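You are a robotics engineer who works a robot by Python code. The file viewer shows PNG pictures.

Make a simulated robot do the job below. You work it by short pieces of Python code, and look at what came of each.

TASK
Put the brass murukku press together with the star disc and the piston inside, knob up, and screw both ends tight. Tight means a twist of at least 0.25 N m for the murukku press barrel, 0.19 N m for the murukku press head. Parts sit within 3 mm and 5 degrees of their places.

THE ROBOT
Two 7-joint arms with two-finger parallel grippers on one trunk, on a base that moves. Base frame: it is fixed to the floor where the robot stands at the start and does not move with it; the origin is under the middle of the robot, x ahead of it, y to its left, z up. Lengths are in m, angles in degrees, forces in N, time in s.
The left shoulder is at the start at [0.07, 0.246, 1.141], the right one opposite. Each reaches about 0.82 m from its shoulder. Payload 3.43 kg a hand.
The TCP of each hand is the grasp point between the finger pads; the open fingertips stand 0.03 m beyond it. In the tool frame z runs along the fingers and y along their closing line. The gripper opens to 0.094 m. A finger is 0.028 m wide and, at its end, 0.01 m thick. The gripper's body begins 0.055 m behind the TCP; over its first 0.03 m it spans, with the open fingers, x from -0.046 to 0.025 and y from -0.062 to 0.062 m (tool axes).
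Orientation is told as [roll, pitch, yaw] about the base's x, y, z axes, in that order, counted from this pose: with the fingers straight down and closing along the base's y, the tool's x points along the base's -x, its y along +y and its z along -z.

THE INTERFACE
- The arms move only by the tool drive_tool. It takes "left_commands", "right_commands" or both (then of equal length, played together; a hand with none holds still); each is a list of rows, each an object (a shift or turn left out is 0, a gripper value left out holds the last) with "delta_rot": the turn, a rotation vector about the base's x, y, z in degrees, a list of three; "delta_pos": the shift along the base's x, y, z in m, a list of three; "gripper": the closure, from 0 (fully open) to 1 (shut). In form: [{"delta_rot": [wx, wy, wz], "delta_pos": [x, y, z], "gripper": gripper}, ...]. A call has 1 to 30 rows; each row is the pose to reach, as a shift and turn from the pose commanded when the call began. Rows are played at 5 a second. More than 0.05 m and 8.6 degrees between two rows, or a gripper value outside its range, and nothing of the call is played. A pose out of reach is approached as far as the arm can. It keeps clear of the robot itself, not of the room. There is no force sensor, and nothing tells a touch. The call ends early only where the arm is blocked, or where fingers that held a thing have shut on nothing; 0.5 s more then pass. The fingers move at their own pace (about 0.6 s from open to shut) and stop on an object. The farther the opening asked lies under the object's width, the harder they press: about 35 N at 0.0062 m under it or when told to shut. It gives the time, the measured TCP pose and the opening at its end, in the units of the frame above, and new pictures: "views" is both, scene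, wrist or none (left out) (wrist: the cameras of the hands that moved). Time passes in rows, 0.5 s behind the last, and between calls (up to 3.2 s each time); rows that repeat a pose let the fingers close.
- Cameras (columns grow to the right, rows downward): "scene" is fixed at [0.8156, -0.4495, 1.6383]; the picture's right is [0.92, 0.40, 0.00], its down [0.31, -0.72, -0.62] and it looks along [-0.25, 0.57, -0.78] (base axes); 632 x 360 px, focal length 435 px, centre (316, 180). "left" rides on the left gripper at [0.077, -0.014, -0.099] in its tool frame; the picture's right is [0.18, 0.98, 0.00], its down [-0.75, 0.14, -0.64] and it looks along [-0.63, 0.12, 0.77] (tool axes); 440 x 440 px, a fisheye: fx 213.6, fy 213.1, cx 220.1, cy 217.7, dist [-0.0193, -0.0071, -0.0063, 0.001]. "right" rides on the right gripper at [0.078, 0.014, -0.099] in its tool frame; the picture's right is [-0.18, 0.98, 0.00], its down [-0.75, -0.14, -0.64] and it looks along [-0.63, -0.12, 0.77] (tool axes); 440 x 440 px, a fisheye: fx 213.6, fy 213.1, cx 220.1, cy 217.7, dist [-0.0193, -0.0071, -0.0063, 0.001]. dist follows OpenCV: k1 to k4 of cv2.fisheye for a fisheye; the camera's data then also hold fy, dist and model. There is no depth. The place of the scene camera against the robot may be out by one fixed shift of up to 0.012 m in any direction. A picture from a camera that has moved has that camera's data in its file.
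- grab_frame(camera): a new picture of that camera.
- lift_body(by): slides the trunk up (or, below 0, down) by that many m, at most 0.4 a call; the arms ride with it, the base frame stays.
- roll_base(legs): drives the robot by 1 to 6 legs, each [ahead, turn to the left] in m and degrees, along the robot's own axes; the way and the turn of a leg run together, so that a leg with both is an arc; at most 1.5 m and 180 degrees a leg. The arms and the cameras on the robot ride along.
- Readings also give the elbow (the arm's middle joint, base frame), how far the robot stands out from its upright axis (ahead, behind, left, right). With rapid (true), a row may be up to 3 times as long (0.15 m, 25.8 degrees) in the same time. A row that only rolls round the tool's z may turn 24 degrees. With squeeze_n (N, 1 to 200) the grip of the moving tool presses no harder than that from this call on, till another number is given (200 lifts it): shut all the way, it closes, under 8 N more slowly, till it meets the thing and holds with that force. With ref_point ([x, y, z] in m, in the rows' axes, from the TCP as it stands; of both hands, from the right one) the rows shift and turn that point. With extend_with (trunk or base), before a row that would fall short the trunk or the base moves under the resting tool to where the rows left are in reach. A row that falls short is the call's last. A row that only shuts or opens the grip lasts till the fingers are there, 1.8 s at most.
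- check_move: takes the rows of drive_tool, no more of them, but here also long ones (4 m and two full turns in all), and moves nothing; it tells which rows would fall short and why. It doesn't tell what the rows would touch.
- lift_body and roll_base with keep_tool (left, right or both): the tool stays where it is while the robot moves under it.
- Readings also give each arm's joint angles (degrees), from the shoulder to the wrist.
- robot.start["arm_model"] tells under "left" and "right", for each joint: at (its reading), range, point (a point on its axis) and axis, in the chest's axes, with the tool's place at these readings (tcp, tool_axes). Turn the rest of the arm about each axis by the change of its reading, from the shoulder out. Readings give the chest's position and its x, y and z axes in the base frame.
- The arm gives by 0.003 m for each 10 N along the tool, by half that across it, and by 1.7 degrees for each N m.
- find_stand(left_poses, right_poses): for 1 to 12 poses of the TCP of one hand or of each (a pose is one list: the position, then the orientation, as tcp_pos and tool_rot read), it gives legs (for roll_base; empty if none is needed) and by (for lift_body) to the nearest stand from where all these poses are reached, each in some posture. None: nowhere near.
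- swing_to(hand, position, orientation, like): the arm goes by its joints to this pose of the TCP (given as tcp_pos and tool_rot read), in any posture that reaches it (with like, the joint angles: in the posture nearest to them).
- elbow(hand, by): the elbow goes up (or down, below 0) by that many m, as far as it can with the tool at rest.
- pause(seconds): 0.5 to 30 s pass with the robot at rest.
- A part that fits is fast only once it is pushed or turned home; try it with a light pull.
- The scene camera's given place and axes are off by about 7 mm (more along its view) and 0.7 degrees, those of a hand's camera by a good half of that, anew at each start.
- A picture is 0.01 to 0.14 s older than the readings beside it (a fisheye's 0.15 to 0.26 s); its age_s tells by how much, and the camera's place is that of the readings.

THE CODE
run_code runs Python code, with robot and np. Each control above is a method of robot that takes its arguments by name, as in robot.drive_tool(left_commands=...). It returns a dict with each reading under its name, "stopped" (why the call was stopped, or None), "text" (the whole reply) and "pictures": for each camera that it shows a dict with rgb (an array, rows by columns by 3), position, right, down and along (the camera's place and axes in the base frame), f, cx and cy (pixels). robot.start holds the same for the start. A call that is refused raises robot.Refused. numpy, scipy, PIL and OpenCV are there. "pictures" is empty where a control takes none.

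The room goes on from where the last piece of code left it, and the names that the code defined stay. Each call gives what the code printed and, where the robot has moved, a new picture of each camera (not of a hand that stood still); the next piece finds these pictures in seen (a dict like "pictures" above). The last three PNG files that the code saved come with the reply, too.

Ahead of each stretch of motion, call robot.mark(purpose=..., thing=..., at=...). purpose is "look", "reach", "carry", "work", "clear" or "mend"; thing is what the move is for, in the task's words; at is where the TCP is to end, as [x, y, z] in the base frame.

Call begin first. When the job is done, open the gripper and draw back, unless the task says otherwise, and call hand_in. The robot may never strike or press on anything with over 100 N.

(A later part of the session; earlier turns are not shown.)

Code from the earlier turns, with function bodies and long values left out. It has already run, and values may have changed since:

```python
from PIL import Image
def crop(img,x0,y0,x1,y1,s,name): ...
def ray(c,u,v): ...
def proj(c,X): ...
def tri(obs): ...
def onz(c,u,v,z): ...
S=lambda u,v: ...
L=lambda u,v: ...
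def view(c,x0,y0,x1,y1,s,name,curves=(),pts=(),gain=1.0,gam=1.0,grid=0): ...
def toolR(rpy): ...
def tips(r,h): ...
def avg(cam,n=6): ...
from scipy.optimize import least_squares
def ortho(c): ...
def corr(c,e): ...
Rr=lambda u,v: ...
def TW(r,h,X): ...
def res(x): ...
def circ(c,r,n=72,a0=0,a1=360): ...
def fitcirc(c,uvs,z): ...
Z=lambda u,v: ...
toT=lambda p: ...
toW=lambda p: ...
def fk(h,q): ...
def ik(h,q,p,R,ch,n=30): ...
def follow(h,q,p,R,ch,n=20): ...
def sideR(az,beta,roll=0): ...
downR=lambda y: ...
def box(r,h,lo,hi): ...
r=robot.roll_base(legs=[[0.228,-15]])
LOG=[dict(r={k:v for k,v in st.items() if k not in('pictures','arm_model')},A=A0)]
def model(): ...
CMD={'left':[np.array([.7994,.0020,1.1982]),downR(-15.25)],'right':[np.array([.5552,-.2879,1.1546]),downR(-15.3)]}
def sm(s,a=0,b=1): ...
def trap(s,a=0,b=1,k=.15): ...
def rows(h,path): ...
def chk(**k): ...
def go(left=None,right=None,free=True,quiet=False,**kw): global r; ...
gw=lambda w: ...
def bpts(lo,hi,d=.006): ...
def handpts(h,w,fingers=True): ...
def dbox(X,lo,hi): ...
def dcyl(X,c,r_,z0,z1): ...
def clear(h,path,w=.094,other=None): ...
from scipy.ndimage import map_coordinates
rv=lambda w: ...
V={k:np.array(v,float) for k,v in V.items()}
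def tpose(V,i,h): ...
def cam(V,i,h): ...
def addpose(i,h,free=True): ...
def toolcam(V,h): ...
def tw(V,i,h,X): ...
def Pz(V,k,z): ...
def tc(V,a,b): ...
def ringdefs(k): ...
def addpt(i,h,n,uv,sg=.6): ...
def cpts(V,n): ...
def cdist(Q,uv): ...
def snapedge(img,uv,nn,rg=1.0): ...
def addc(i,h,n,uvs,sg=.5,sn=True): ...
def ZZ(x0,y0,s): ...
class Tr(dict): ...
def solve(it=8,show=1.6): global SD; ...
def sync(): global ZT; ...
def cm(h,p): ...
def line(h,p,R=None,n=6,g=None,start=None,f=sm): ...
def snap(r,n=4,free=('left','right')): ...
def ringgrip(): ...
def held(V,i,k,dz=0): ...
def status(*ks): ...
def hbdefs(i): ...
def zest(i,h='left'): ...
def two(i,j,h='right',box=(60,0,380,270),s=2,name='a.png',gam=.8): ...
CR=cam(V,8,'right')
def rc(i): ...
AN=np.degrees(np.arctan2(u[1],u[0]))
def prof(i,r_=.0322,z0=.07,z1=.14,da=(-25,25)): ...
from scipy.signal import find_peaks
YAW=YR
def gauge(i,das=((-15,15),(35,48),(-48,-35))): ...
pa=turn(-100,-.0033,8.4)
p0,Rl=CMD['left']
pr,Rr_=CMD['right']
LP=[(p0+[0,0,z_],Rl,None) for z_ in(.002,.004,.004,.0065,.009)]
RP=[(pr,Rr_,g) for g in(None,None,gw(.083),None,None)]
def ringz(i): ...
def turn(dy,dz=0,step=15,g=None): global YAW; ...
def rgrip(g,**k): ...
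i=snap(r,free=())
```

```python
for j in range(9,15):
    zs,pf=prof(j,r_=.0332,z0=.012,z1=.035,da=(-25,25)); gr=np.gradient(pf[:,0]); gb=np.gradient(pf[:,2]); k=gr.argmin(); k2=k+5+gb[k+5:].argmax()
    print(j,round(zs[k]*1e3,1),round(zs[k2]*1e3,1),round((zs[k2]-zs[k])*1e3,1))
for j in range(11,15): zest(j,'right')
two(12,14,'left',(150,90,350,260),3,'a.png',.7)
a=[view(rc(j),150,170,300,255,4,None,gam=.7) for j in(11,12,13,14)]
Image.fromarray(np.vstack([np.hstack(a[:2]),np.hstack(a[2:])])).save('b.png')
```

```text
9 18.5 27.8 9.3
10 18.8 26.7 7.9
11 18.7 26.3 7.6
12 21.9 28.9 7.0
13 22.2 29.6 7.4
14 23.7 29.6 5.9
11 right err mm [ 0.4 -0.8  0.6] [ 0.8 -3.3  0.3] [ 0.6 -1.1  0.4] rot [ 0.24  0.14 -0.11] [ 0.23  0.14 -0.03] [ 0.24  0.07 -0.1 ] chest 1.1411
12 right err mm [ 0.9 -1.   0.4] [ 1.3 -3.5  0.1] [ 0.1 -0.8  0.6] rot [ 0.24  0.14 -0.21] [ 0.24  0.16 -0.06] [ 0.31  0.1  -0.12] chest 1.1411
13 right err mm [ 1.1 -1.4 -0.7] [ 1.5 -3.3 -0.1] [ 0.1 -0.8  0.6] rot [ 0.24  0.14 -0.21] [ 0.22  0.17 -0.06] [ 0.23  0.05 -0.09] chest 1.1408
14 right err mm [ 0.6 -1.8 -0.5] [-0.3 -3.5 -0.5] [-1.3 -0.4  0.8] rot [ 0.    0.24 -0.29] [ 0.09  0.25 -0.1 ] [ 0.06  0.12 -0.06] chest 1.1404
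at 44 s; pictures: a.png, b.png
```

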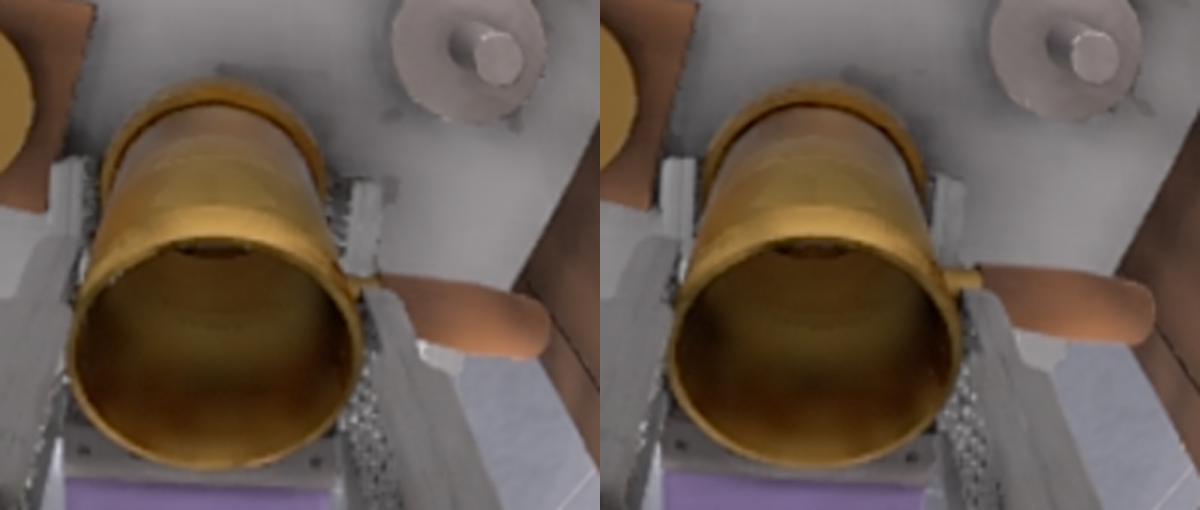

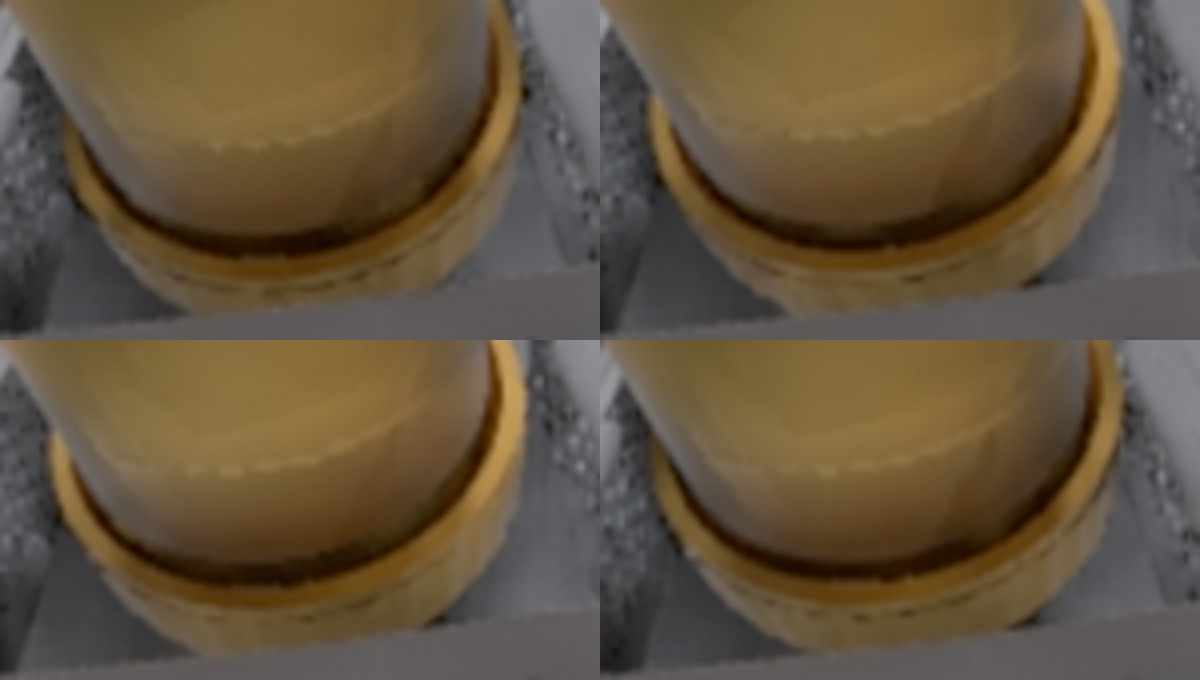

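```python
robot.mark(purpose='work',thing='murukku press barrel',at=list(map(float,CMD['left'][0])))
rgrip(1.0,squeeze_n=30); print(r['right_width'])
go(turn(-14,0,5),free=False); i=snap(r,free=()); zest(i); zest(i,'right'); gauge(i,((-15,15),))
def adv(j):
    zs,pf=prof(j,r_=.0332,z0=.012,z1=.04,da=(-25,25)); gr=np.gradient(pf[:,0]); gb=np.gradient(pf[:,2]); k=gr.argmin(); k2=k+5+gb[k+5:k+120].argmax()
    print('adv',j,round(zs[k]*1e3,1),round(zs[k2]*1e3,1),round((zs[k2]-zs[k])*1e3,1))
adv(i); two(i-1,i,box=(90,0,420,270)); two(i-1,i,'left',(150,90,350,260),3,'b.png',.7)
```

```text
0.0746
left [0.7087, -0.0924, 0.9721] err mm [ 1.6 -0.4 -1. ] deg [-0.1  -0.02  0.5 ] w 0.064 q [118.9, 23.9, 59.8, 98.3, -41.0, -83.7, -66.0]
right [0.6944, -0.1024, 0.8774] err mm [ 1.1 -2.  -0.1] deg [ 0.05  0.03 -0.28] w 0.0745 q [74.7, 34.2, 69.1, 115.0, -33.0, 44.7, 88.4]
15 left err mm [ 1.6 -0.4 -1. ] [ 1.4  0.1 -1.8] [ 1.2 -0.  -1.3] rot [-0.1  -0.02  0.5 ] [-0.11 -0.03  0.52] [-0.01 -0.1   0.58] chest 1.1409
15 right err mm [ 1.1 -2.  -0.1] [ 0.4 -3.4 -0. ] [-0.6 -1.1 -0.3] rot [ 0.05  0.03 -0.28] [ 0.02  0.22 -0.14] [ 0.03  0.13 -0.13] chest 1.1409
15 (-15, 15) grooves [102.5 104.5 106.4 108.4 110.3 112.3 114.8]
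band 47.4 cmd 12.2
adv 15 23.7 29.8 6.1
at 45 s; pictures: scene, left, a.png, b.png
```

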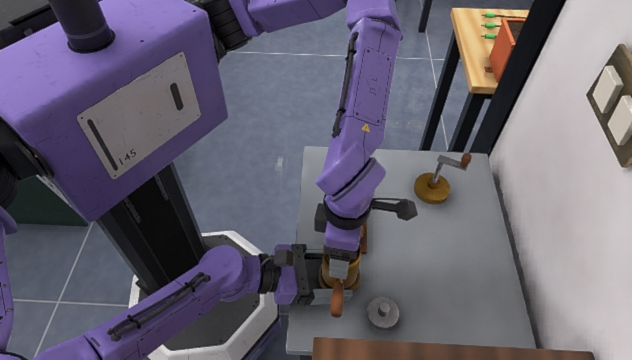

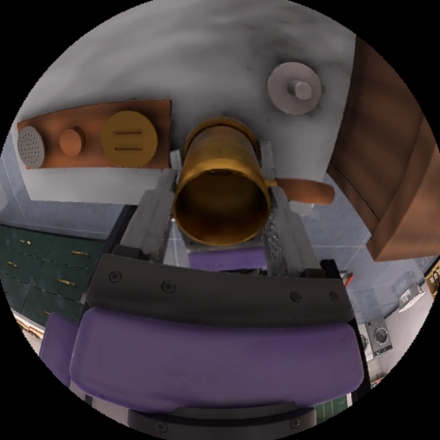

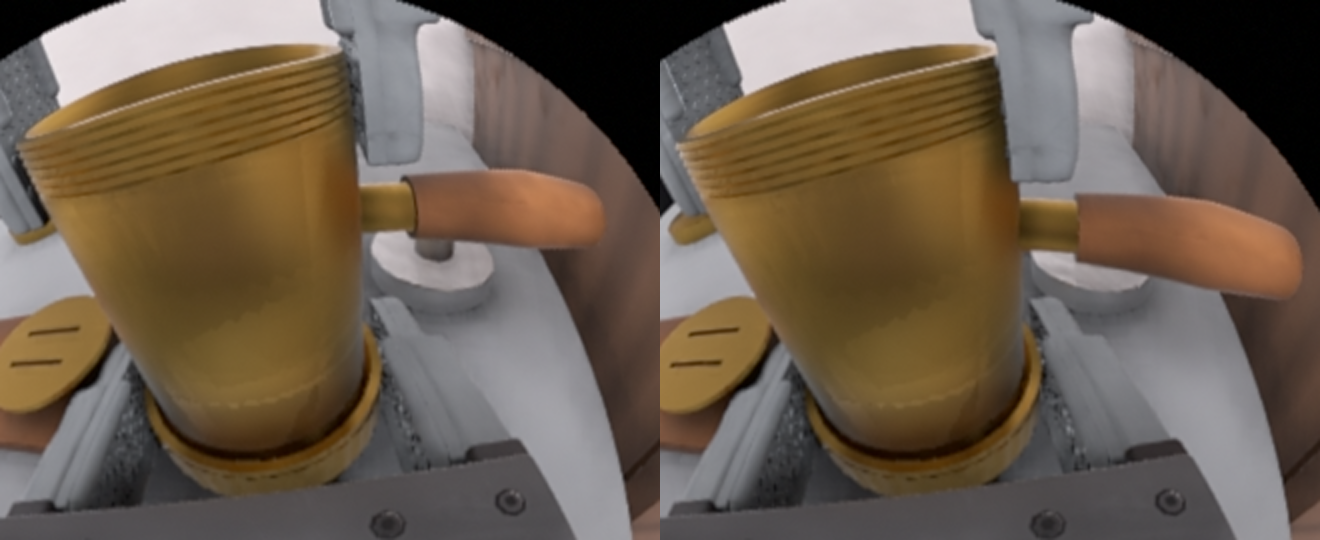

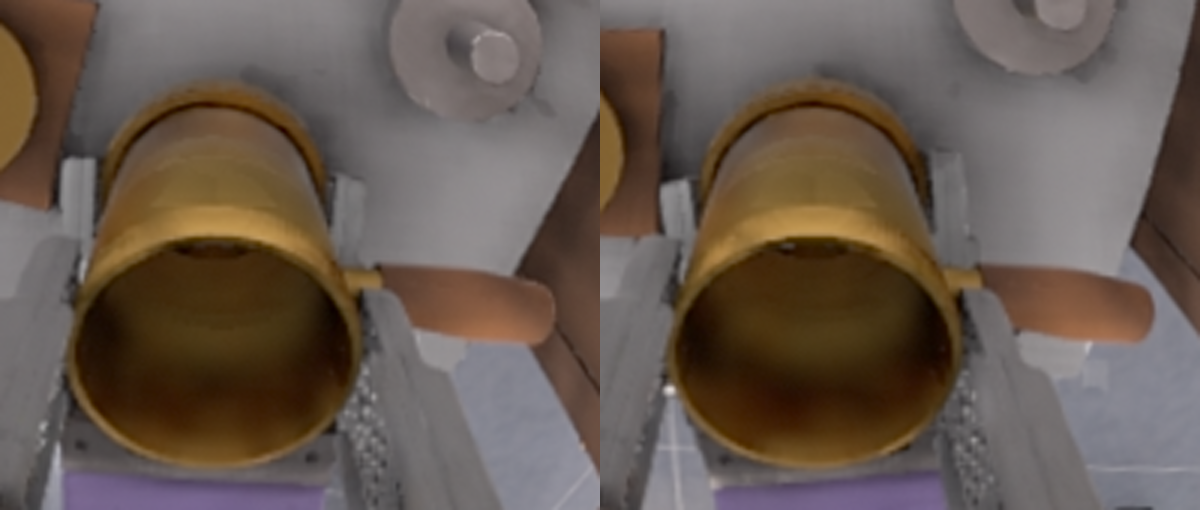

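```python
def hang(j):
    # handle direction in the left tool frame, from its colour
    c=toolcam(V,'left'); img=LOG[j]['A']['left']['rgb']; A_=np.arange(50,130,.25); out=[]
    for a in A_:
        q=proj(c,np.array([[t*np.cos(np.radians(a)),t*np.sin(np.radians(a)),.048] for t in np.arange(.07,.09,.002)])); v=[map_coordinates(img[...,k],q.T[::-1],order=1).mean() for k in range(3)]; out.append((v[0]-v[2])/(v[0]+v[2]))
    m=np.array(out)>.22; return (A_[m].min(),A_[m].max()) if m.any() else None
print([hang(j) for j in(7,10,11,12,14,15)])
robot.mark(purpose='work',thing='murukku press barrel',at=list(map(float,CMD['left'][0])))
rgrip(gw(.083))
go(turn(219,0,22),quiet=True); i=snap(r); zest(i); adv(i)
rgrip(1.0); print(r['right_width'])
go(turn(-60,0,14),free=False); i=snap(r,free=()); zest(i); zest(i,'right'); gauge(i,((-15,15),)); adv(i); print(hang(i)); two(i-1,i,'left',(150,90,350,260),3,'b.png',.7)
```

```text
[(np.float64(82.0), np.float64(97.5)), (np.float64(81.75), np.float64(97.5)), (np.float64(81.25), np.float64(97.5)), (np.float64(81.25), np.float64(97.5)), (np.float64(77.75), np.float64(93.75)), (np.float64(78.25), np.float64(93.75))]
16 left err mm [ 2.5 -0.3 -2.1] [ 1.9  0.2 -2.5] [ 1.1  0.2 -1. ] rot [-0.35 -0.1   0.4 ] [-0.22 -0.2   0.29] [-0.29 -0.23  0.33] chest 1.1405
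adv 16 24.5 30.7 6.2
0.0748
left [0.7082, -0.0918, 0.9715] err mm [ 1.1  0.2 -1.6] deg [-0.21 -0.06  0.3 ] w 0.0641 q [142.9, -0.6, 28.6, 98.5, -6.0, -58.0, 59.2]
right [0.6945, -0.1024, 0.8786] err mm [ 1.2 -2.   1.1] deg [ 0.05  0.15 -0.19] w 0.0748 q [74.9, 34.2, 69.1, 115.1, -32.8, 44.9, 88.3]
17 left err mm [ 1.1  0.2 -1.6] [ 1.6 -0.7 -3. ] [ 0.9  0.7 -1.7] rot [-0.21 -0.06  0.3 ] [-0.16  0.05  0.4 ] [-0.18 -0.01  0.36] chest 1.1405
17 right err mm [ 1.2 -2.   1.1] [-0.3 -2.9 -0.4] [-0.1 -1.4  1. ] rot [ 0.05  0.15 -0.19] [ 0.06  0.22 -0.09] [ 0.03  0.11 -0.27] chest 1.1405
17 (-15, 15) grooves [101.9 103.8 105.7 107.6 109.5 111.4 113.9]
band 28.7 cmd 12.2
adv 17 24.7 30.1 5.4
(np.float64(50.0), np.float64(92.0))
at 51 s; pictures: scene, left, b.png
```

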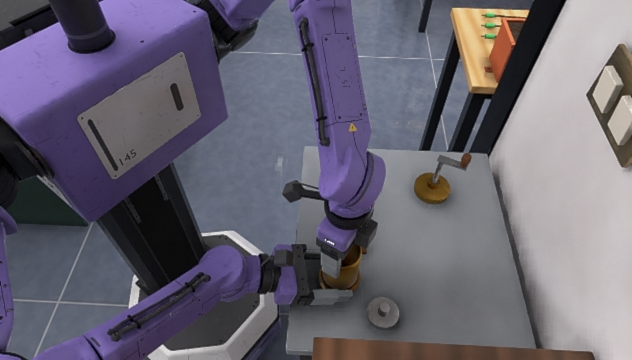

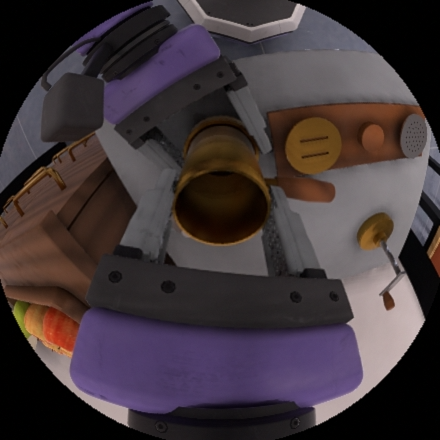

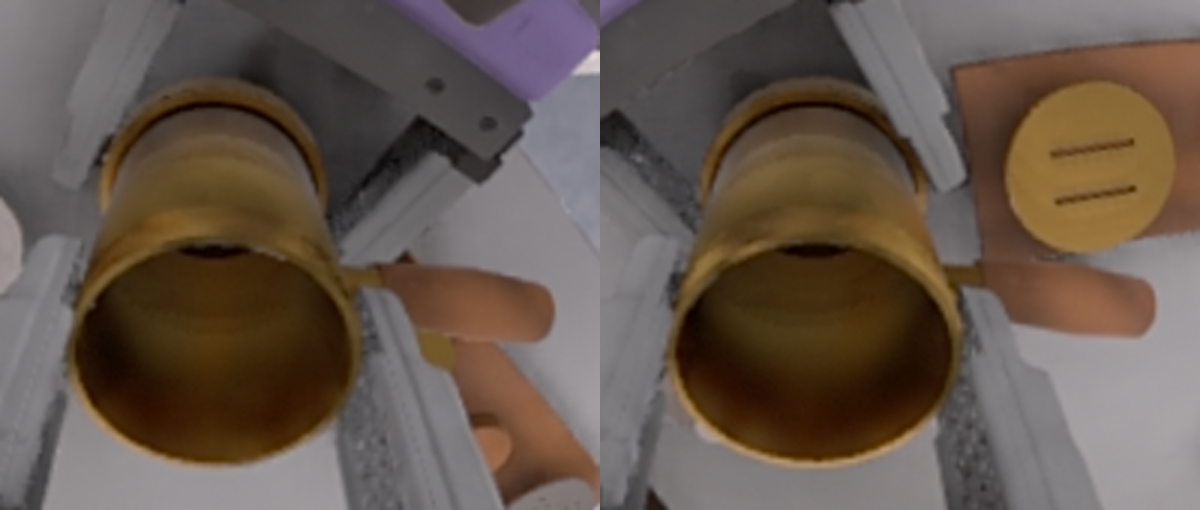

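```python
go(turn(-155,0,16),free=False); i=snap(r,free=()); zest(i); zest(i,'right'); gauge(i,((-15,15),)); adv(i); print(hang(i),ringz(i)); two(15,i,box=(90,0,420,270)); two(15,i,'left',(150,90,350,260),3,'b.png',.7)
```

```text
left [0.7079, -0.0918, 0.9717] err mm [ 0.8  0.2 -1.4] deg [-0.04 -0.22  0.5 ] w 0.0636 q [119.8, 23.6, 58.9, 98.5, -40.7, -82.8, -62.5]
right [0.6942, -0.102, 0.8784] err mm [ 0.9 -1.6  0.9] deg [ 0.13  0.2  -0.3 ] w 0.0748 q [74.7, 34.2, 69.2, 115.1, -33.0, 44.8, 88.4]
18 left err mm [ 0.8  0.2 -1.4] [ 2.3  0.8 -2.6] [ 1.3  0.3 -0.6] rot [-0.04 -0.22  0.5 ] [-0.06 -0.1   0.46] [-0.07 -0.32  0.6 ] chest 1.1404
18 right err mm [ 0.9 -1.6  0.9] [-0.3 -2.8 -0.6] [-0.7 -0.7  0.8] rot [ 0.13  0.2  -0.3 ] [ 0.15  0.36 -0.17] [ 0.16  0.09 -0.16] chest 1.1404
18 (-15, 15) grooves [100.9 102.8 104.8 106.7 108.6 110.5 113. ]
band 46.8 cmd 12.2
adv 18 24.7 29.6 4.9
(np.float64(73.25), np.float64(88.75)) 26.1
at 54 s; pictures: scene, left, a.png, b.png
```

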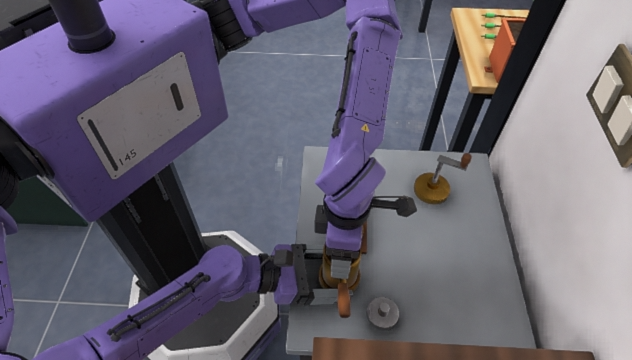

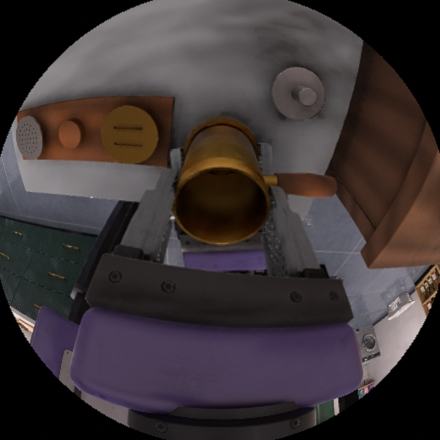

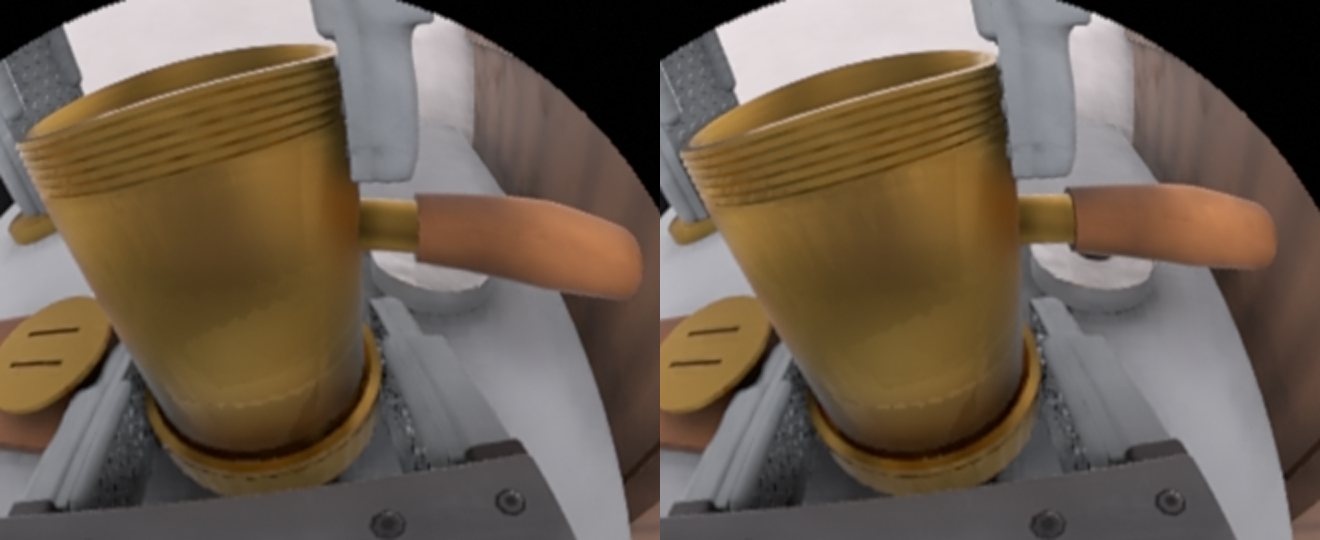

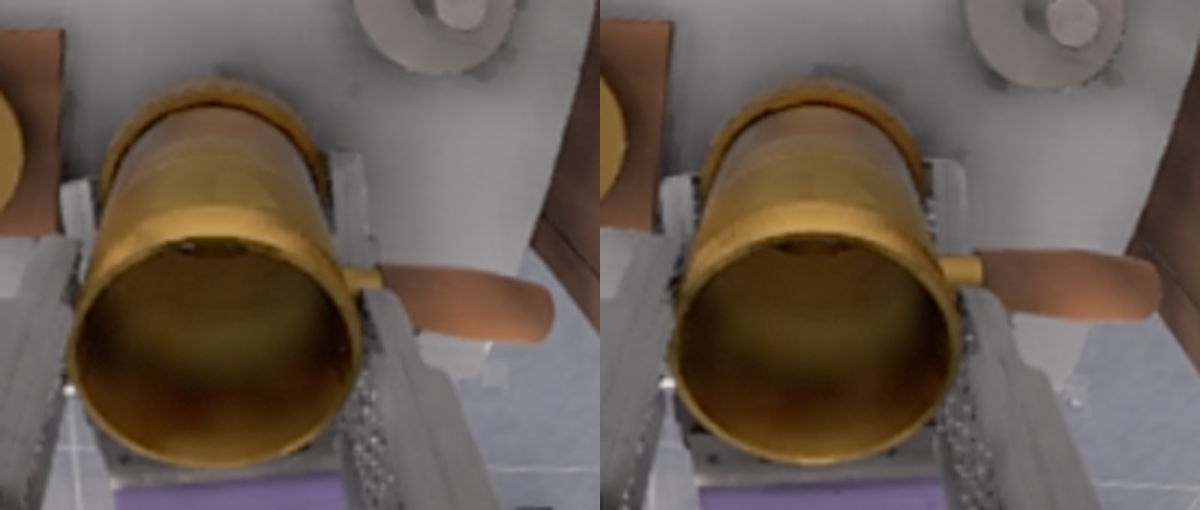

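```python
def cycle(back,fwd,dz=.001):
    robot.mark(purpose='work',thing='murukku press barrel',at=list(map(float,CMD['left'][0])))
    rgrip(gw(.083))
    pa=turn(back,0,22); pa=[(p+[0,0,dz],R,g) for p,R,g in pa]
    go(pa,quiet=True); i=snap(r); zest(i); adv(i)
    rgrip(1.0); print(r['right_width'])
    pa=turn(-fwd,0,16); pa=[(p-[0,0,dz],R,g) for p,R,g in pa]
    go(pa,free=False); i=snap(r,free=()); zest(i); zest(i,'right'); gauge(i,((-15,15),)); adv(i); print(hang(i),ringz(i)); two(i-2,i,box=(90,0,420,270)); two(i-2,i,'left',(150,90,350,260),3,'b.png',.7)
cycle(210,215,.0007)
```

```text
19 left err mm [ 1.8  0.1 -0.4] [ 2.4 -0.7 -1.6] [ 0.7 -0.4  0.1] rot [-0.07  0.07  0.4 ] [-0.13 -0.03  0.37] [-0.19 -0.08  0.46] chest 1.1407
adv 19 23.9 29.2 5.3
0.0751
left [0.7093, -0.0913, 0.9716] err mm [ 2.2  0.7 -1.5] deg [-0.02  0.1   0.5 ] w 0.0636 q [118.9, 24.2, 60.0, 98.4, -40.9, -83.8, -67.2]
right [0.694, -0.1017, 0.8769] err mm [ 0.7 -1.3 -0.6] deg [ 0.24  0.14 -0.11] w 0.0751 q [74.7, 34.2, 69.2, 115.1, -33.0, 44.7, 88.5]
20 left err mm [ 2.2  0.7 -1.5] [ 2.7  0.8 -1.3] [1.1 0.4 0. ] rot [-0.02  0.1   0.5 ] [-0.18  0.07  0.28] [-0.23  0.02  0.45] chest 1.14
20 right err mm [ 0.7 -1.3 -0.6] [ 1.  -3.5  0.1] [-0.8 -0.4  0.8] rot [ 0.24  0.14 -0.11] [ 0.26  0.21 -0.02] [ 0.22  0.12 -0.09] chest 1.14
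20 (-15, 15) grooves [100.7 102.6 104.6 106.5 108.4 110.4 112.9]
band 46.0 cmd 12.2
adv 20 24.2 28.5 4.3
(np.float64(73.0), np.float64(88.25)) 26.0
at 62 s; pictures: scene, left, a.png, b.png
```

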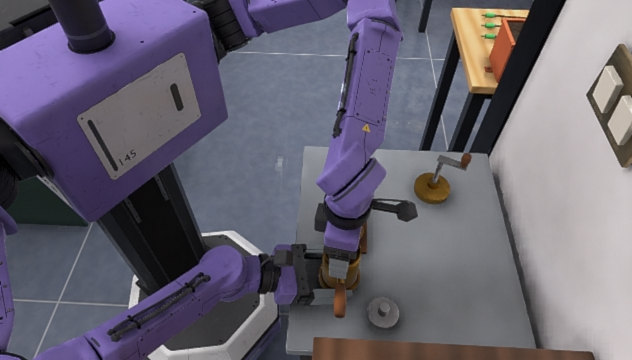

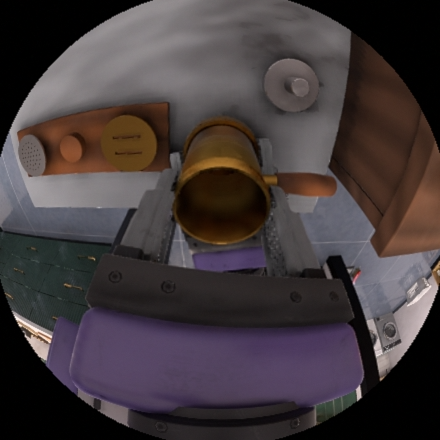

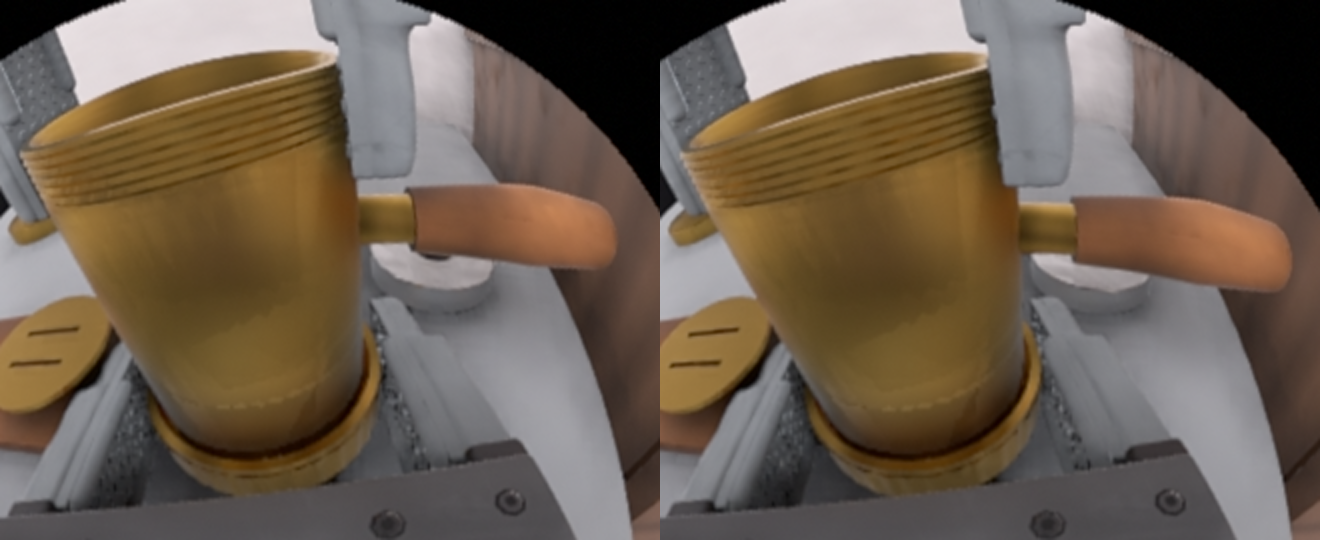

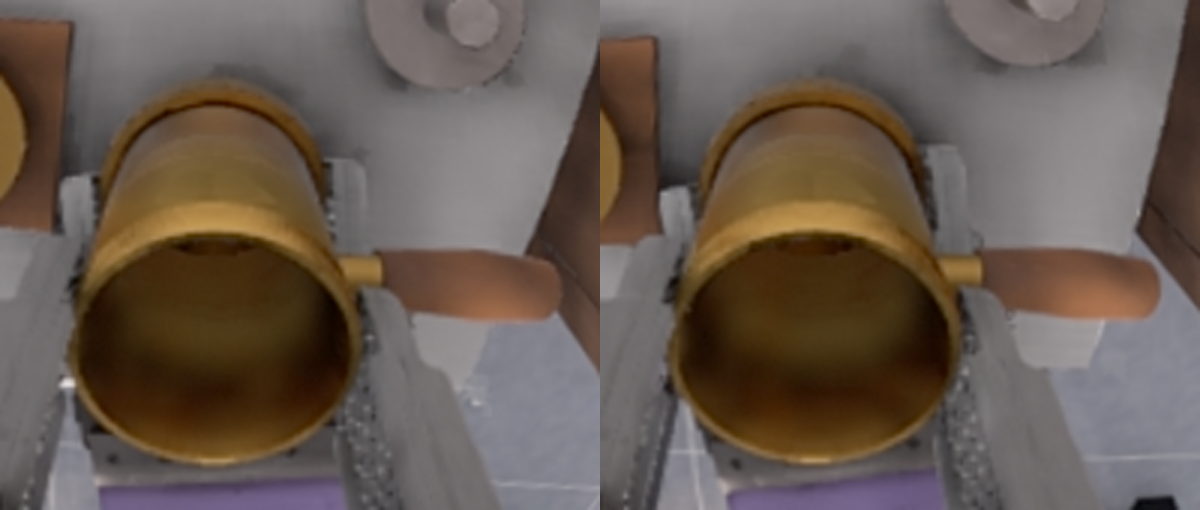

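```python
from scipy.optimize import minimize
from scipy.ndimage import gaussian_filter
def ringfit(j,z0):
    img=gaussian_filter(LOG[j]['A']['right']['rgb'],(.4,.4,0)); Rch=np.log(img[...,0]+10); Y=(img[...,0]-img[...,2])/(img.sum(2)+20)
    def sc(e):
        c=Pz(V,'ring2',z0)+e*1e-3; f=lambda im,r_,a,b,dz=0:map_coordinates(im,proj(CR,circ(c+[0,0,dz],r_,40,AN+a,AN+b)).T[::-1],order=1).mean()
        s=f(Rch,.0347,-100,100)-f(Rch,.0335,-100,100)
        s+=1.5*sum(f(Y,.0368,a,b,-.001)-f(Y,.0382,a,b,-.001) for a,b in((70,115),(-115,-70)))
        return -s
    best=min((minimize(sc,np.array([0,0,d_]),method='Nelder-Mead',options=dict(initial_simplex=np.array([0,0,d_])+np.r_[np.zeros((1,3)),np.eye(3)])) for d_ in(-1.,0,1)),key=lambda s:s.fun)
    return best.x+[0,0,z0*1e3]
def groove(j):
    zs,pf=prof(j,z0=.085,z1=.125,da=(-15,15)); g=zs[find_peaks(-pf.sum(1),prominence=6)[0]]*1e3; return g[:6].mean()-4.85
for j in(9,11,12,13,14,15,16,17,18,19,20):
    e=ringfit(j,ringz(j)*1e-3); print(j,e.round(2),round(groove(j),2),round(groove(j)-e[2],2))
```

```text
9 [-0.1  -0.19 21.19] 101.58 80.39
11 [-0.07 -0.18 21.33] 98.93 77.6
12 [-0.97  0.1  24.98] 101.7 76.72
13 [-0.79 -0.57 26.23] 103.13 76.9
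14 [ 0.02 -0.08 25.84] 102.63 76.8
15 [ 0.04 -0.09 25.8 ] 102.55 76.75
16 [ 0.29 -0.29 26.44] 102.18 75.74
17 [ 1.18  0.63 24.6 ] 101.8 77.2
18 [ 0.92  0.57 24.8 ] 100.87 76.07
19 [ 0.08 -0.53 26.9 ] 101.7 74.8
20 [ 0.24  0.06 26.16] 100.68 74.52
at 62 s; pictures: none, as the robot has not moved
```

```python
cycle(215,215,.0007)
for j in(len(LOG)-2,len(LOG)-1):
    e=ringfit(j,ringz(j)*1e-3); print(j,e.round(2),round(groove(j),2),round(groove(j)-e[2],2))
```

```text
21 left err mm [ 2.5 -0.7 -1.7] [ 1.8  0.7 -2.2] [ 1.3  0.4 -2. ] rot [-0.07  0.21  0.4 ] [-0.03  0.16  0.39] [-0.1   0.18  0.55] chest 1.1411
adv 21 25.6 29.2 3.6
0.0749
left [0.7091, -0.0927, 0.973] err mm [ 2.  -0.7 -0.1] deg [-0.28 -0.15  1.  ] w 0.0641 q [119.0, 24.2, 60.2, 98.4, -40.9, -84.0, -66.4]
right [0.6938, -0.1021, 0.8777] err mm [ 0.5 -1.7  0.2] deg [-0.02  0.57 -0.52] w 0.0746 q [75.1, 34.0, 69.0, 115.2, -32.2, 45.5, 88.0]
22 left err mm [ 2.  -0.7 -0.1] [ 2.3 -0.7 -0.3] [ 1.2 -0.2  1.8] rot [-0.28 -0.15  1.  ] [-0.22 -0.02  0.97] [-0.26 -0.15  1.07] chest 1.14
22 right err mm [ 0.5 -1.7  0.2] [-0.2 -3.3 -2.6] [-0.2 -1.2  0.9] rot [-0.02  0.57 -0.52] [ 0.    0.61 -0.6 ] [ 0.04  0.47 -0.67] chest 1.14
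22 (-15, 15) grooves [ 98.9 100.9 102.9 104.8 106.8 108.7 111.2]
band 41.7 cmd 12.2
adv 22 19.3 23.4 4.1
None 21.0
21 [ 0.1   0.14 27.24] 100.97 73.72
22 [-1.47 -0.93 24.56] 98.98 74.42
at 70 s; pictures: scene, a.png, b.png
```

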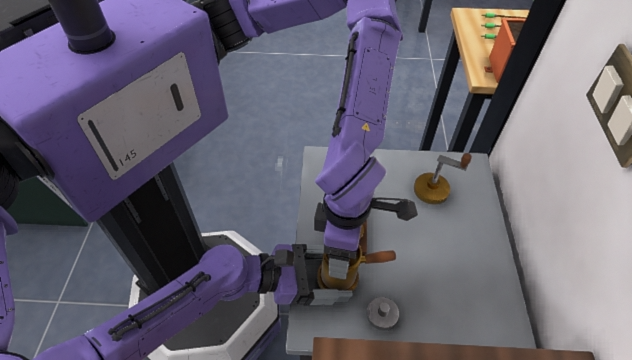

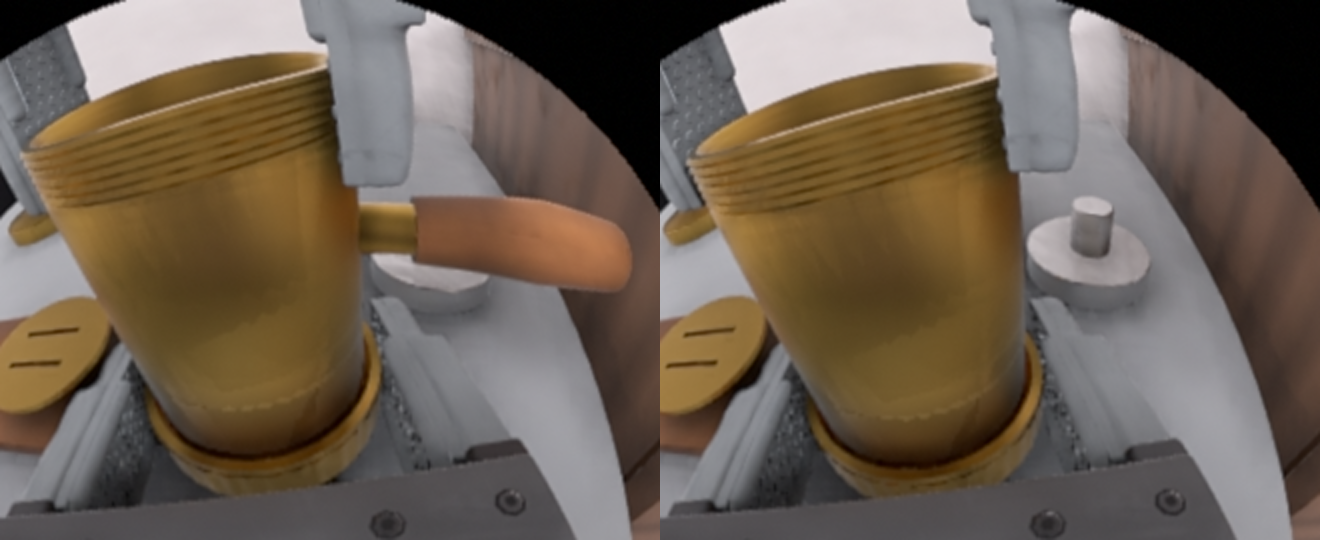

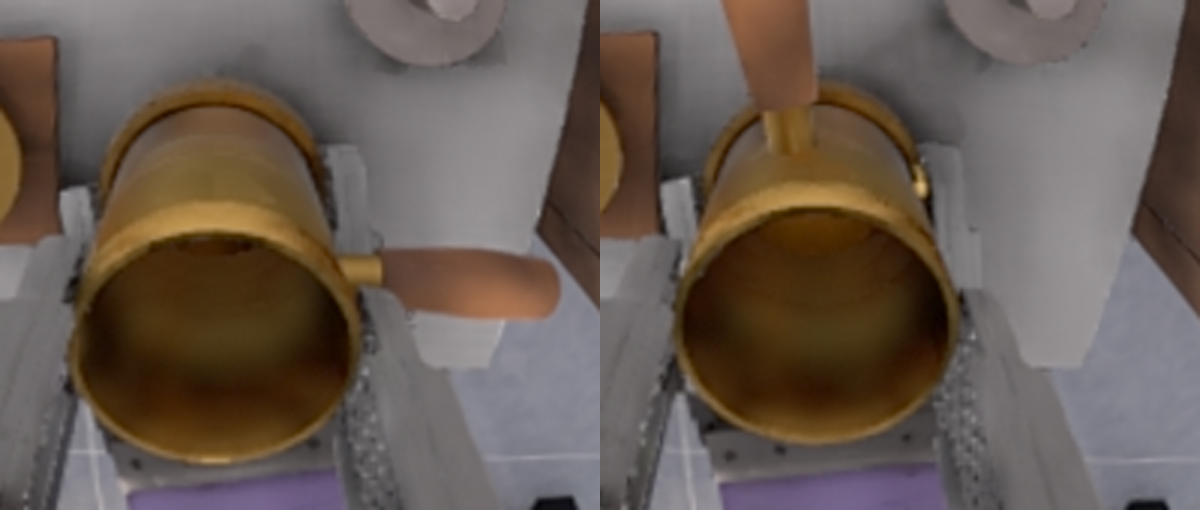

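```python
view(cam(V,22,'left'),150,100,300,255,7,'a.png',gam=.7)
view(cam(V,22,'right'),80,0,290,255,5,'b.png',gam=.8);
```

```text
at 70 s; pictures: a.png, b.png
```

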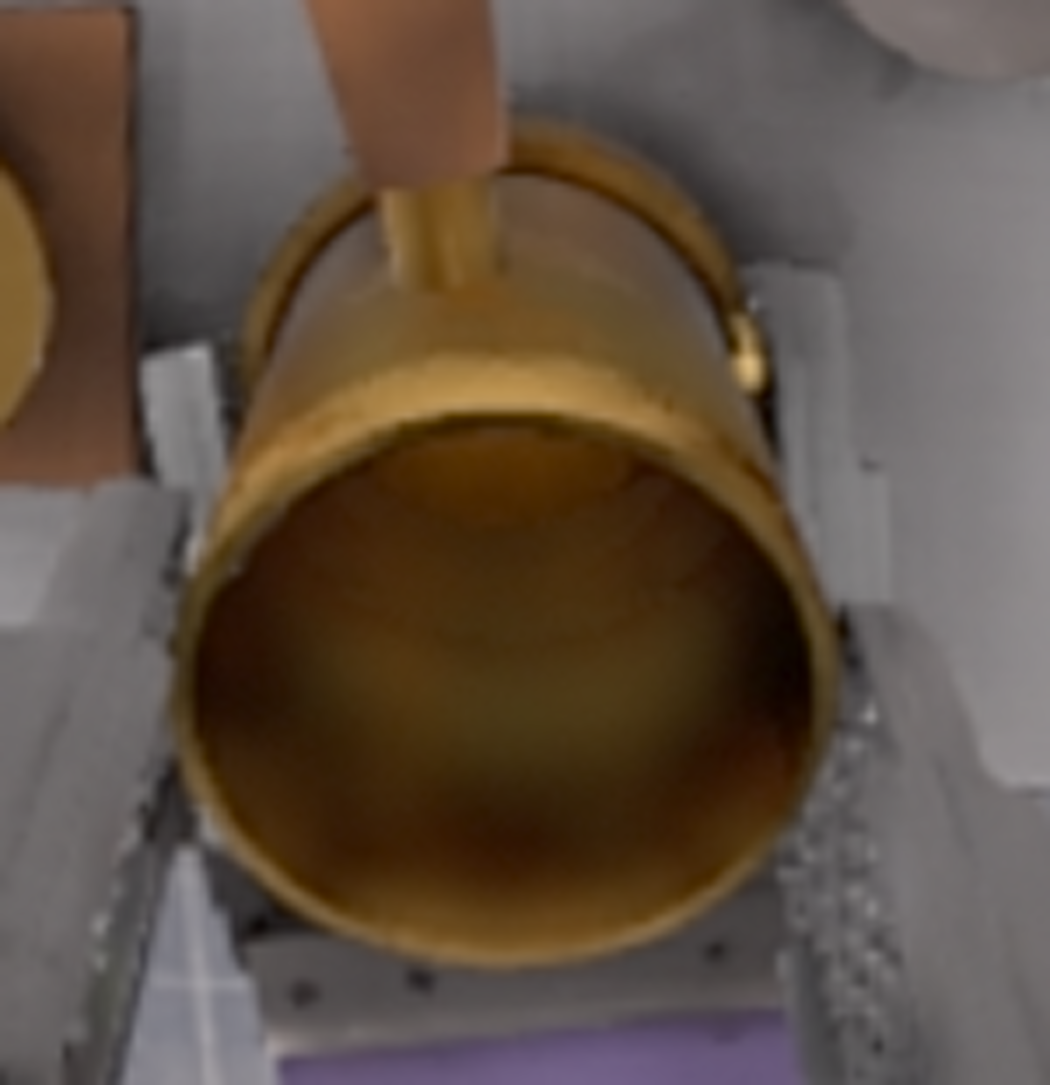

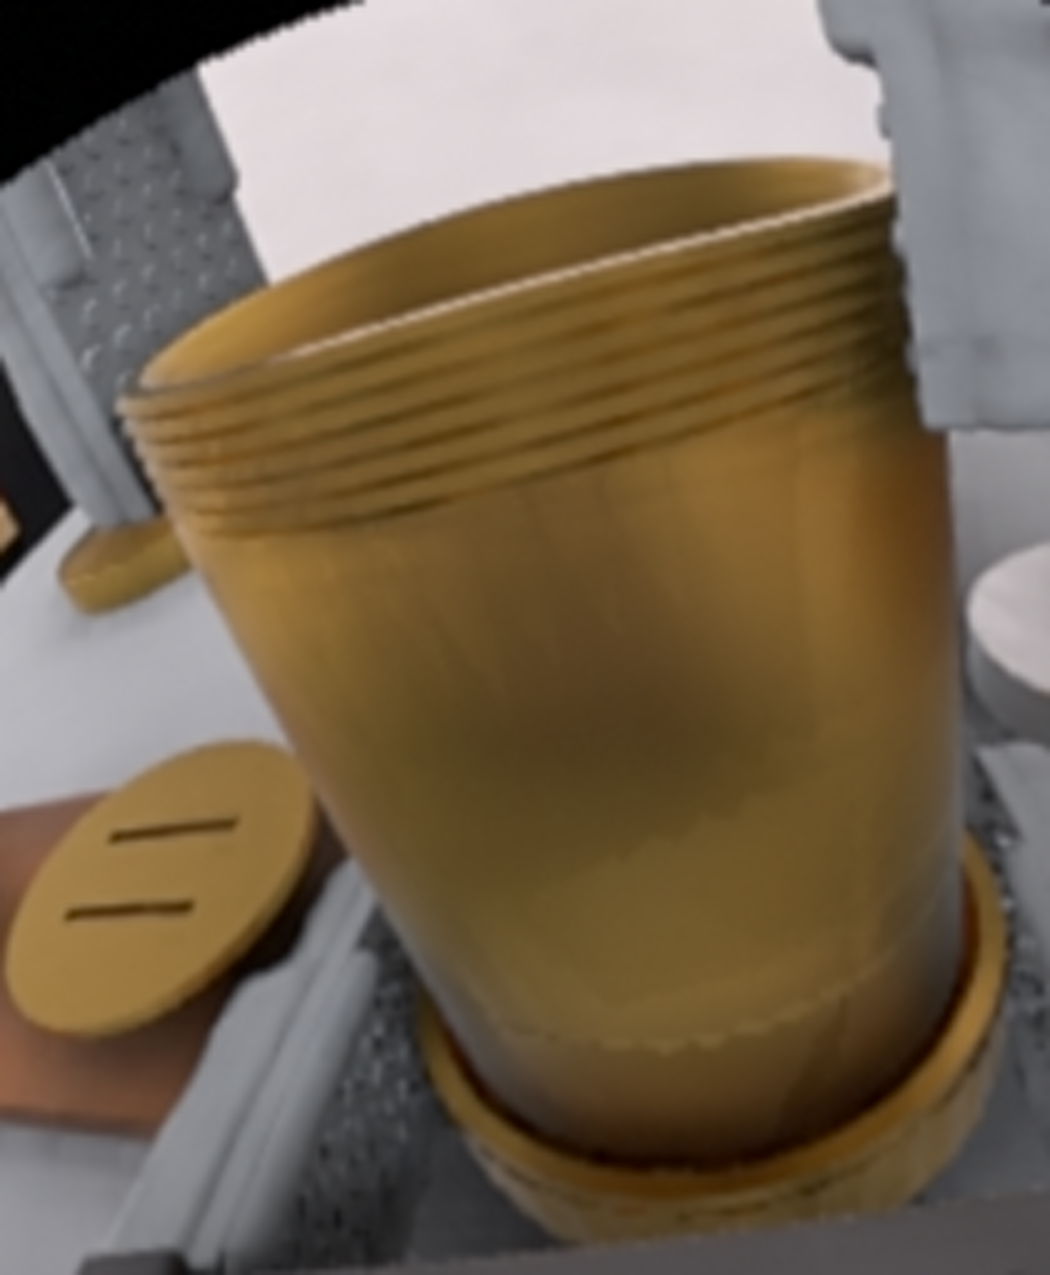

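```python
z=ZZ(150,100,7); tcam=toolcam(V,'left')
top=np.array(z((171,700),(215,845),(340,938),(500,968),(660,932),(780,840),(838,680)))
tin=np.array(z((192,680),(250,555),(380,445),(500,413),(640,445),(760,550),(815,690)))
rg=np.array(z((270,330),(335,225),(560,172),(650,215),(715,290))); rb=np.array(z((560,118),(640,148),(320,182)))
def f(e):
    R=rv([e[3],e[4],0]); c=lambda dz,r_:proj(tcam,e[:3]+circ([0,0,dz],r_,120)@R.T)
    return np.r_[cdist(c(0,.0317),top)[0],cdist(c(0,.0294),tin)[0],cdist(c(.085,.0338),rg)[0],cdist(c(.104,.0375),rb)[0]]
s=least_squares(f,[0,0,.01,0,0],x_scale=.001); print(s.x,s.fun.round(1))
pt,Rt_=tpose(V,22,'left'); Rb=Rt_@rv([s.x[3],s.x[4],0]); ctop=pt+Rt_@s.x[:3]; print('top',ctop-Pz(V,'ring2',0),'axis',Rb[:,2],'bottom',ctop+Rb[:,2]*.1055-Pz(V,'ring2',0))
```

```text
[ 0.0023 -0.0002  0.0157 -0.0007 -0.0374] [-0.7  1.1  0.8  0.2 -0.2 -0.4 -0.3 -0.2 -1.9  0.2  1.7  0.7 -1.2 -0.2 -0.2 -0.2 -0.3 -0.2  0.2  0.3  0.8  0.3]
top [ 0.0028 -0.0002  0.1084] axis [-0.0348 -0.0123 -0.9993] bottom [-0.0008 -0.0015  0.003 ]
at 70 s; pictures: none, as the robot has not moved
```

```python
Rc_=rv(np.cross(Rb[:,2],[0,0,-1.])*.85); bot=ctop+Rb[:,2]*.1055
pnew=CMD['left'][0]+(Pz(V,'ring2',-.0022)+Rc_@(pt-bot)-pt); Rn=Rc_@CMD['left'][1]; print(pnew-CMD['left'][0])
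robot.mark(purpose='carry',thing='murukku press barrel',at=list(map(float,pnew)))
rgrip(gw(.081))
go(line('left',pnew,Rn,3),free=False,quiet=True,squeeze_n=32); i=snap(r,free=()); zest(i); zest(i,'right'); print(groove(i),ringz(i))
robot.mark(purpose='work',thing='murukku press barrel',at=list(map(float,pnew)))
rgrip(1.0,squeeze_n=200)
go(line('left',pnew,rv([0,0,np.radians(-12)])@Rn,4),free=False); i=snap(r,free=()); zest(i); zest(i,'right'); print(groove(i),ringz(i))
two(i-1,i,box=(90,0,420,270)); two(i-1,i,'left',(120,40,320,260),3,'b.png',.7)
```

```text
[-0.0028  0.0002 -0.0052]
23 left err mm [ 0.4 -1.7  2.9] [-0.9 -0.5  3.6] [ 1.1 -1.   4.8] rot [-0.11  0.06  0.3 ] [-0.12  0.15  0.18] [-0.19 -0.01  0.31] chest 1.1405
23 right err mm [-0.3 -1.6  1.1] [-0.8 -2.7 -0.4] [-0.8 -0.9  1.6] rot [ 0.21  0.01 -0.2 ] [ 0.17  0.06 -0.1 ] [ 0.22  0.05 -0.1 ] chest 1.1405
93.96666666666707 18.0
left [0.7057, -0.0925, 0.9728] err mm [ 1.4 -0.8  4.9] deg [-0.1   0.07  2.6 ] w 0.0636 q [116.8, 25.1, 62.7, 99.7, -44.6, -85.6, -73.6]
right [0.6923, -0.1006, 0.8783] err mm [-1.  -0.2  0.8] deg [ 0.24  0.02 -1.7 ] w 0.0749 q [74.4, 33.5, 69.2, 115.2, -33.2, 47.4, 87.7]
24 left err mm [ 1.4 -0.8  4.9] [2.5 0.4 1.8] [ 1.6 -1.1  3.3] rot [-0.1   0.07  2.6 ] [-0.19  0.14  2.53] [-0.22  0.05  2.52] chest 1.1408
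24 right err mm [-1.  -0.2  0.8] [ 0.2 -1.9 -0.5] [-0.7  0.3  0. ] rot [ 0.24  0.02 -1.7 ] [ 0.26  0.03 -1.59] [ 0.26  0.17 -1.66] chest 1.1408
93.96666666666707 17.9
at 75 s; pictures: scene, left, a.png, b.png
```

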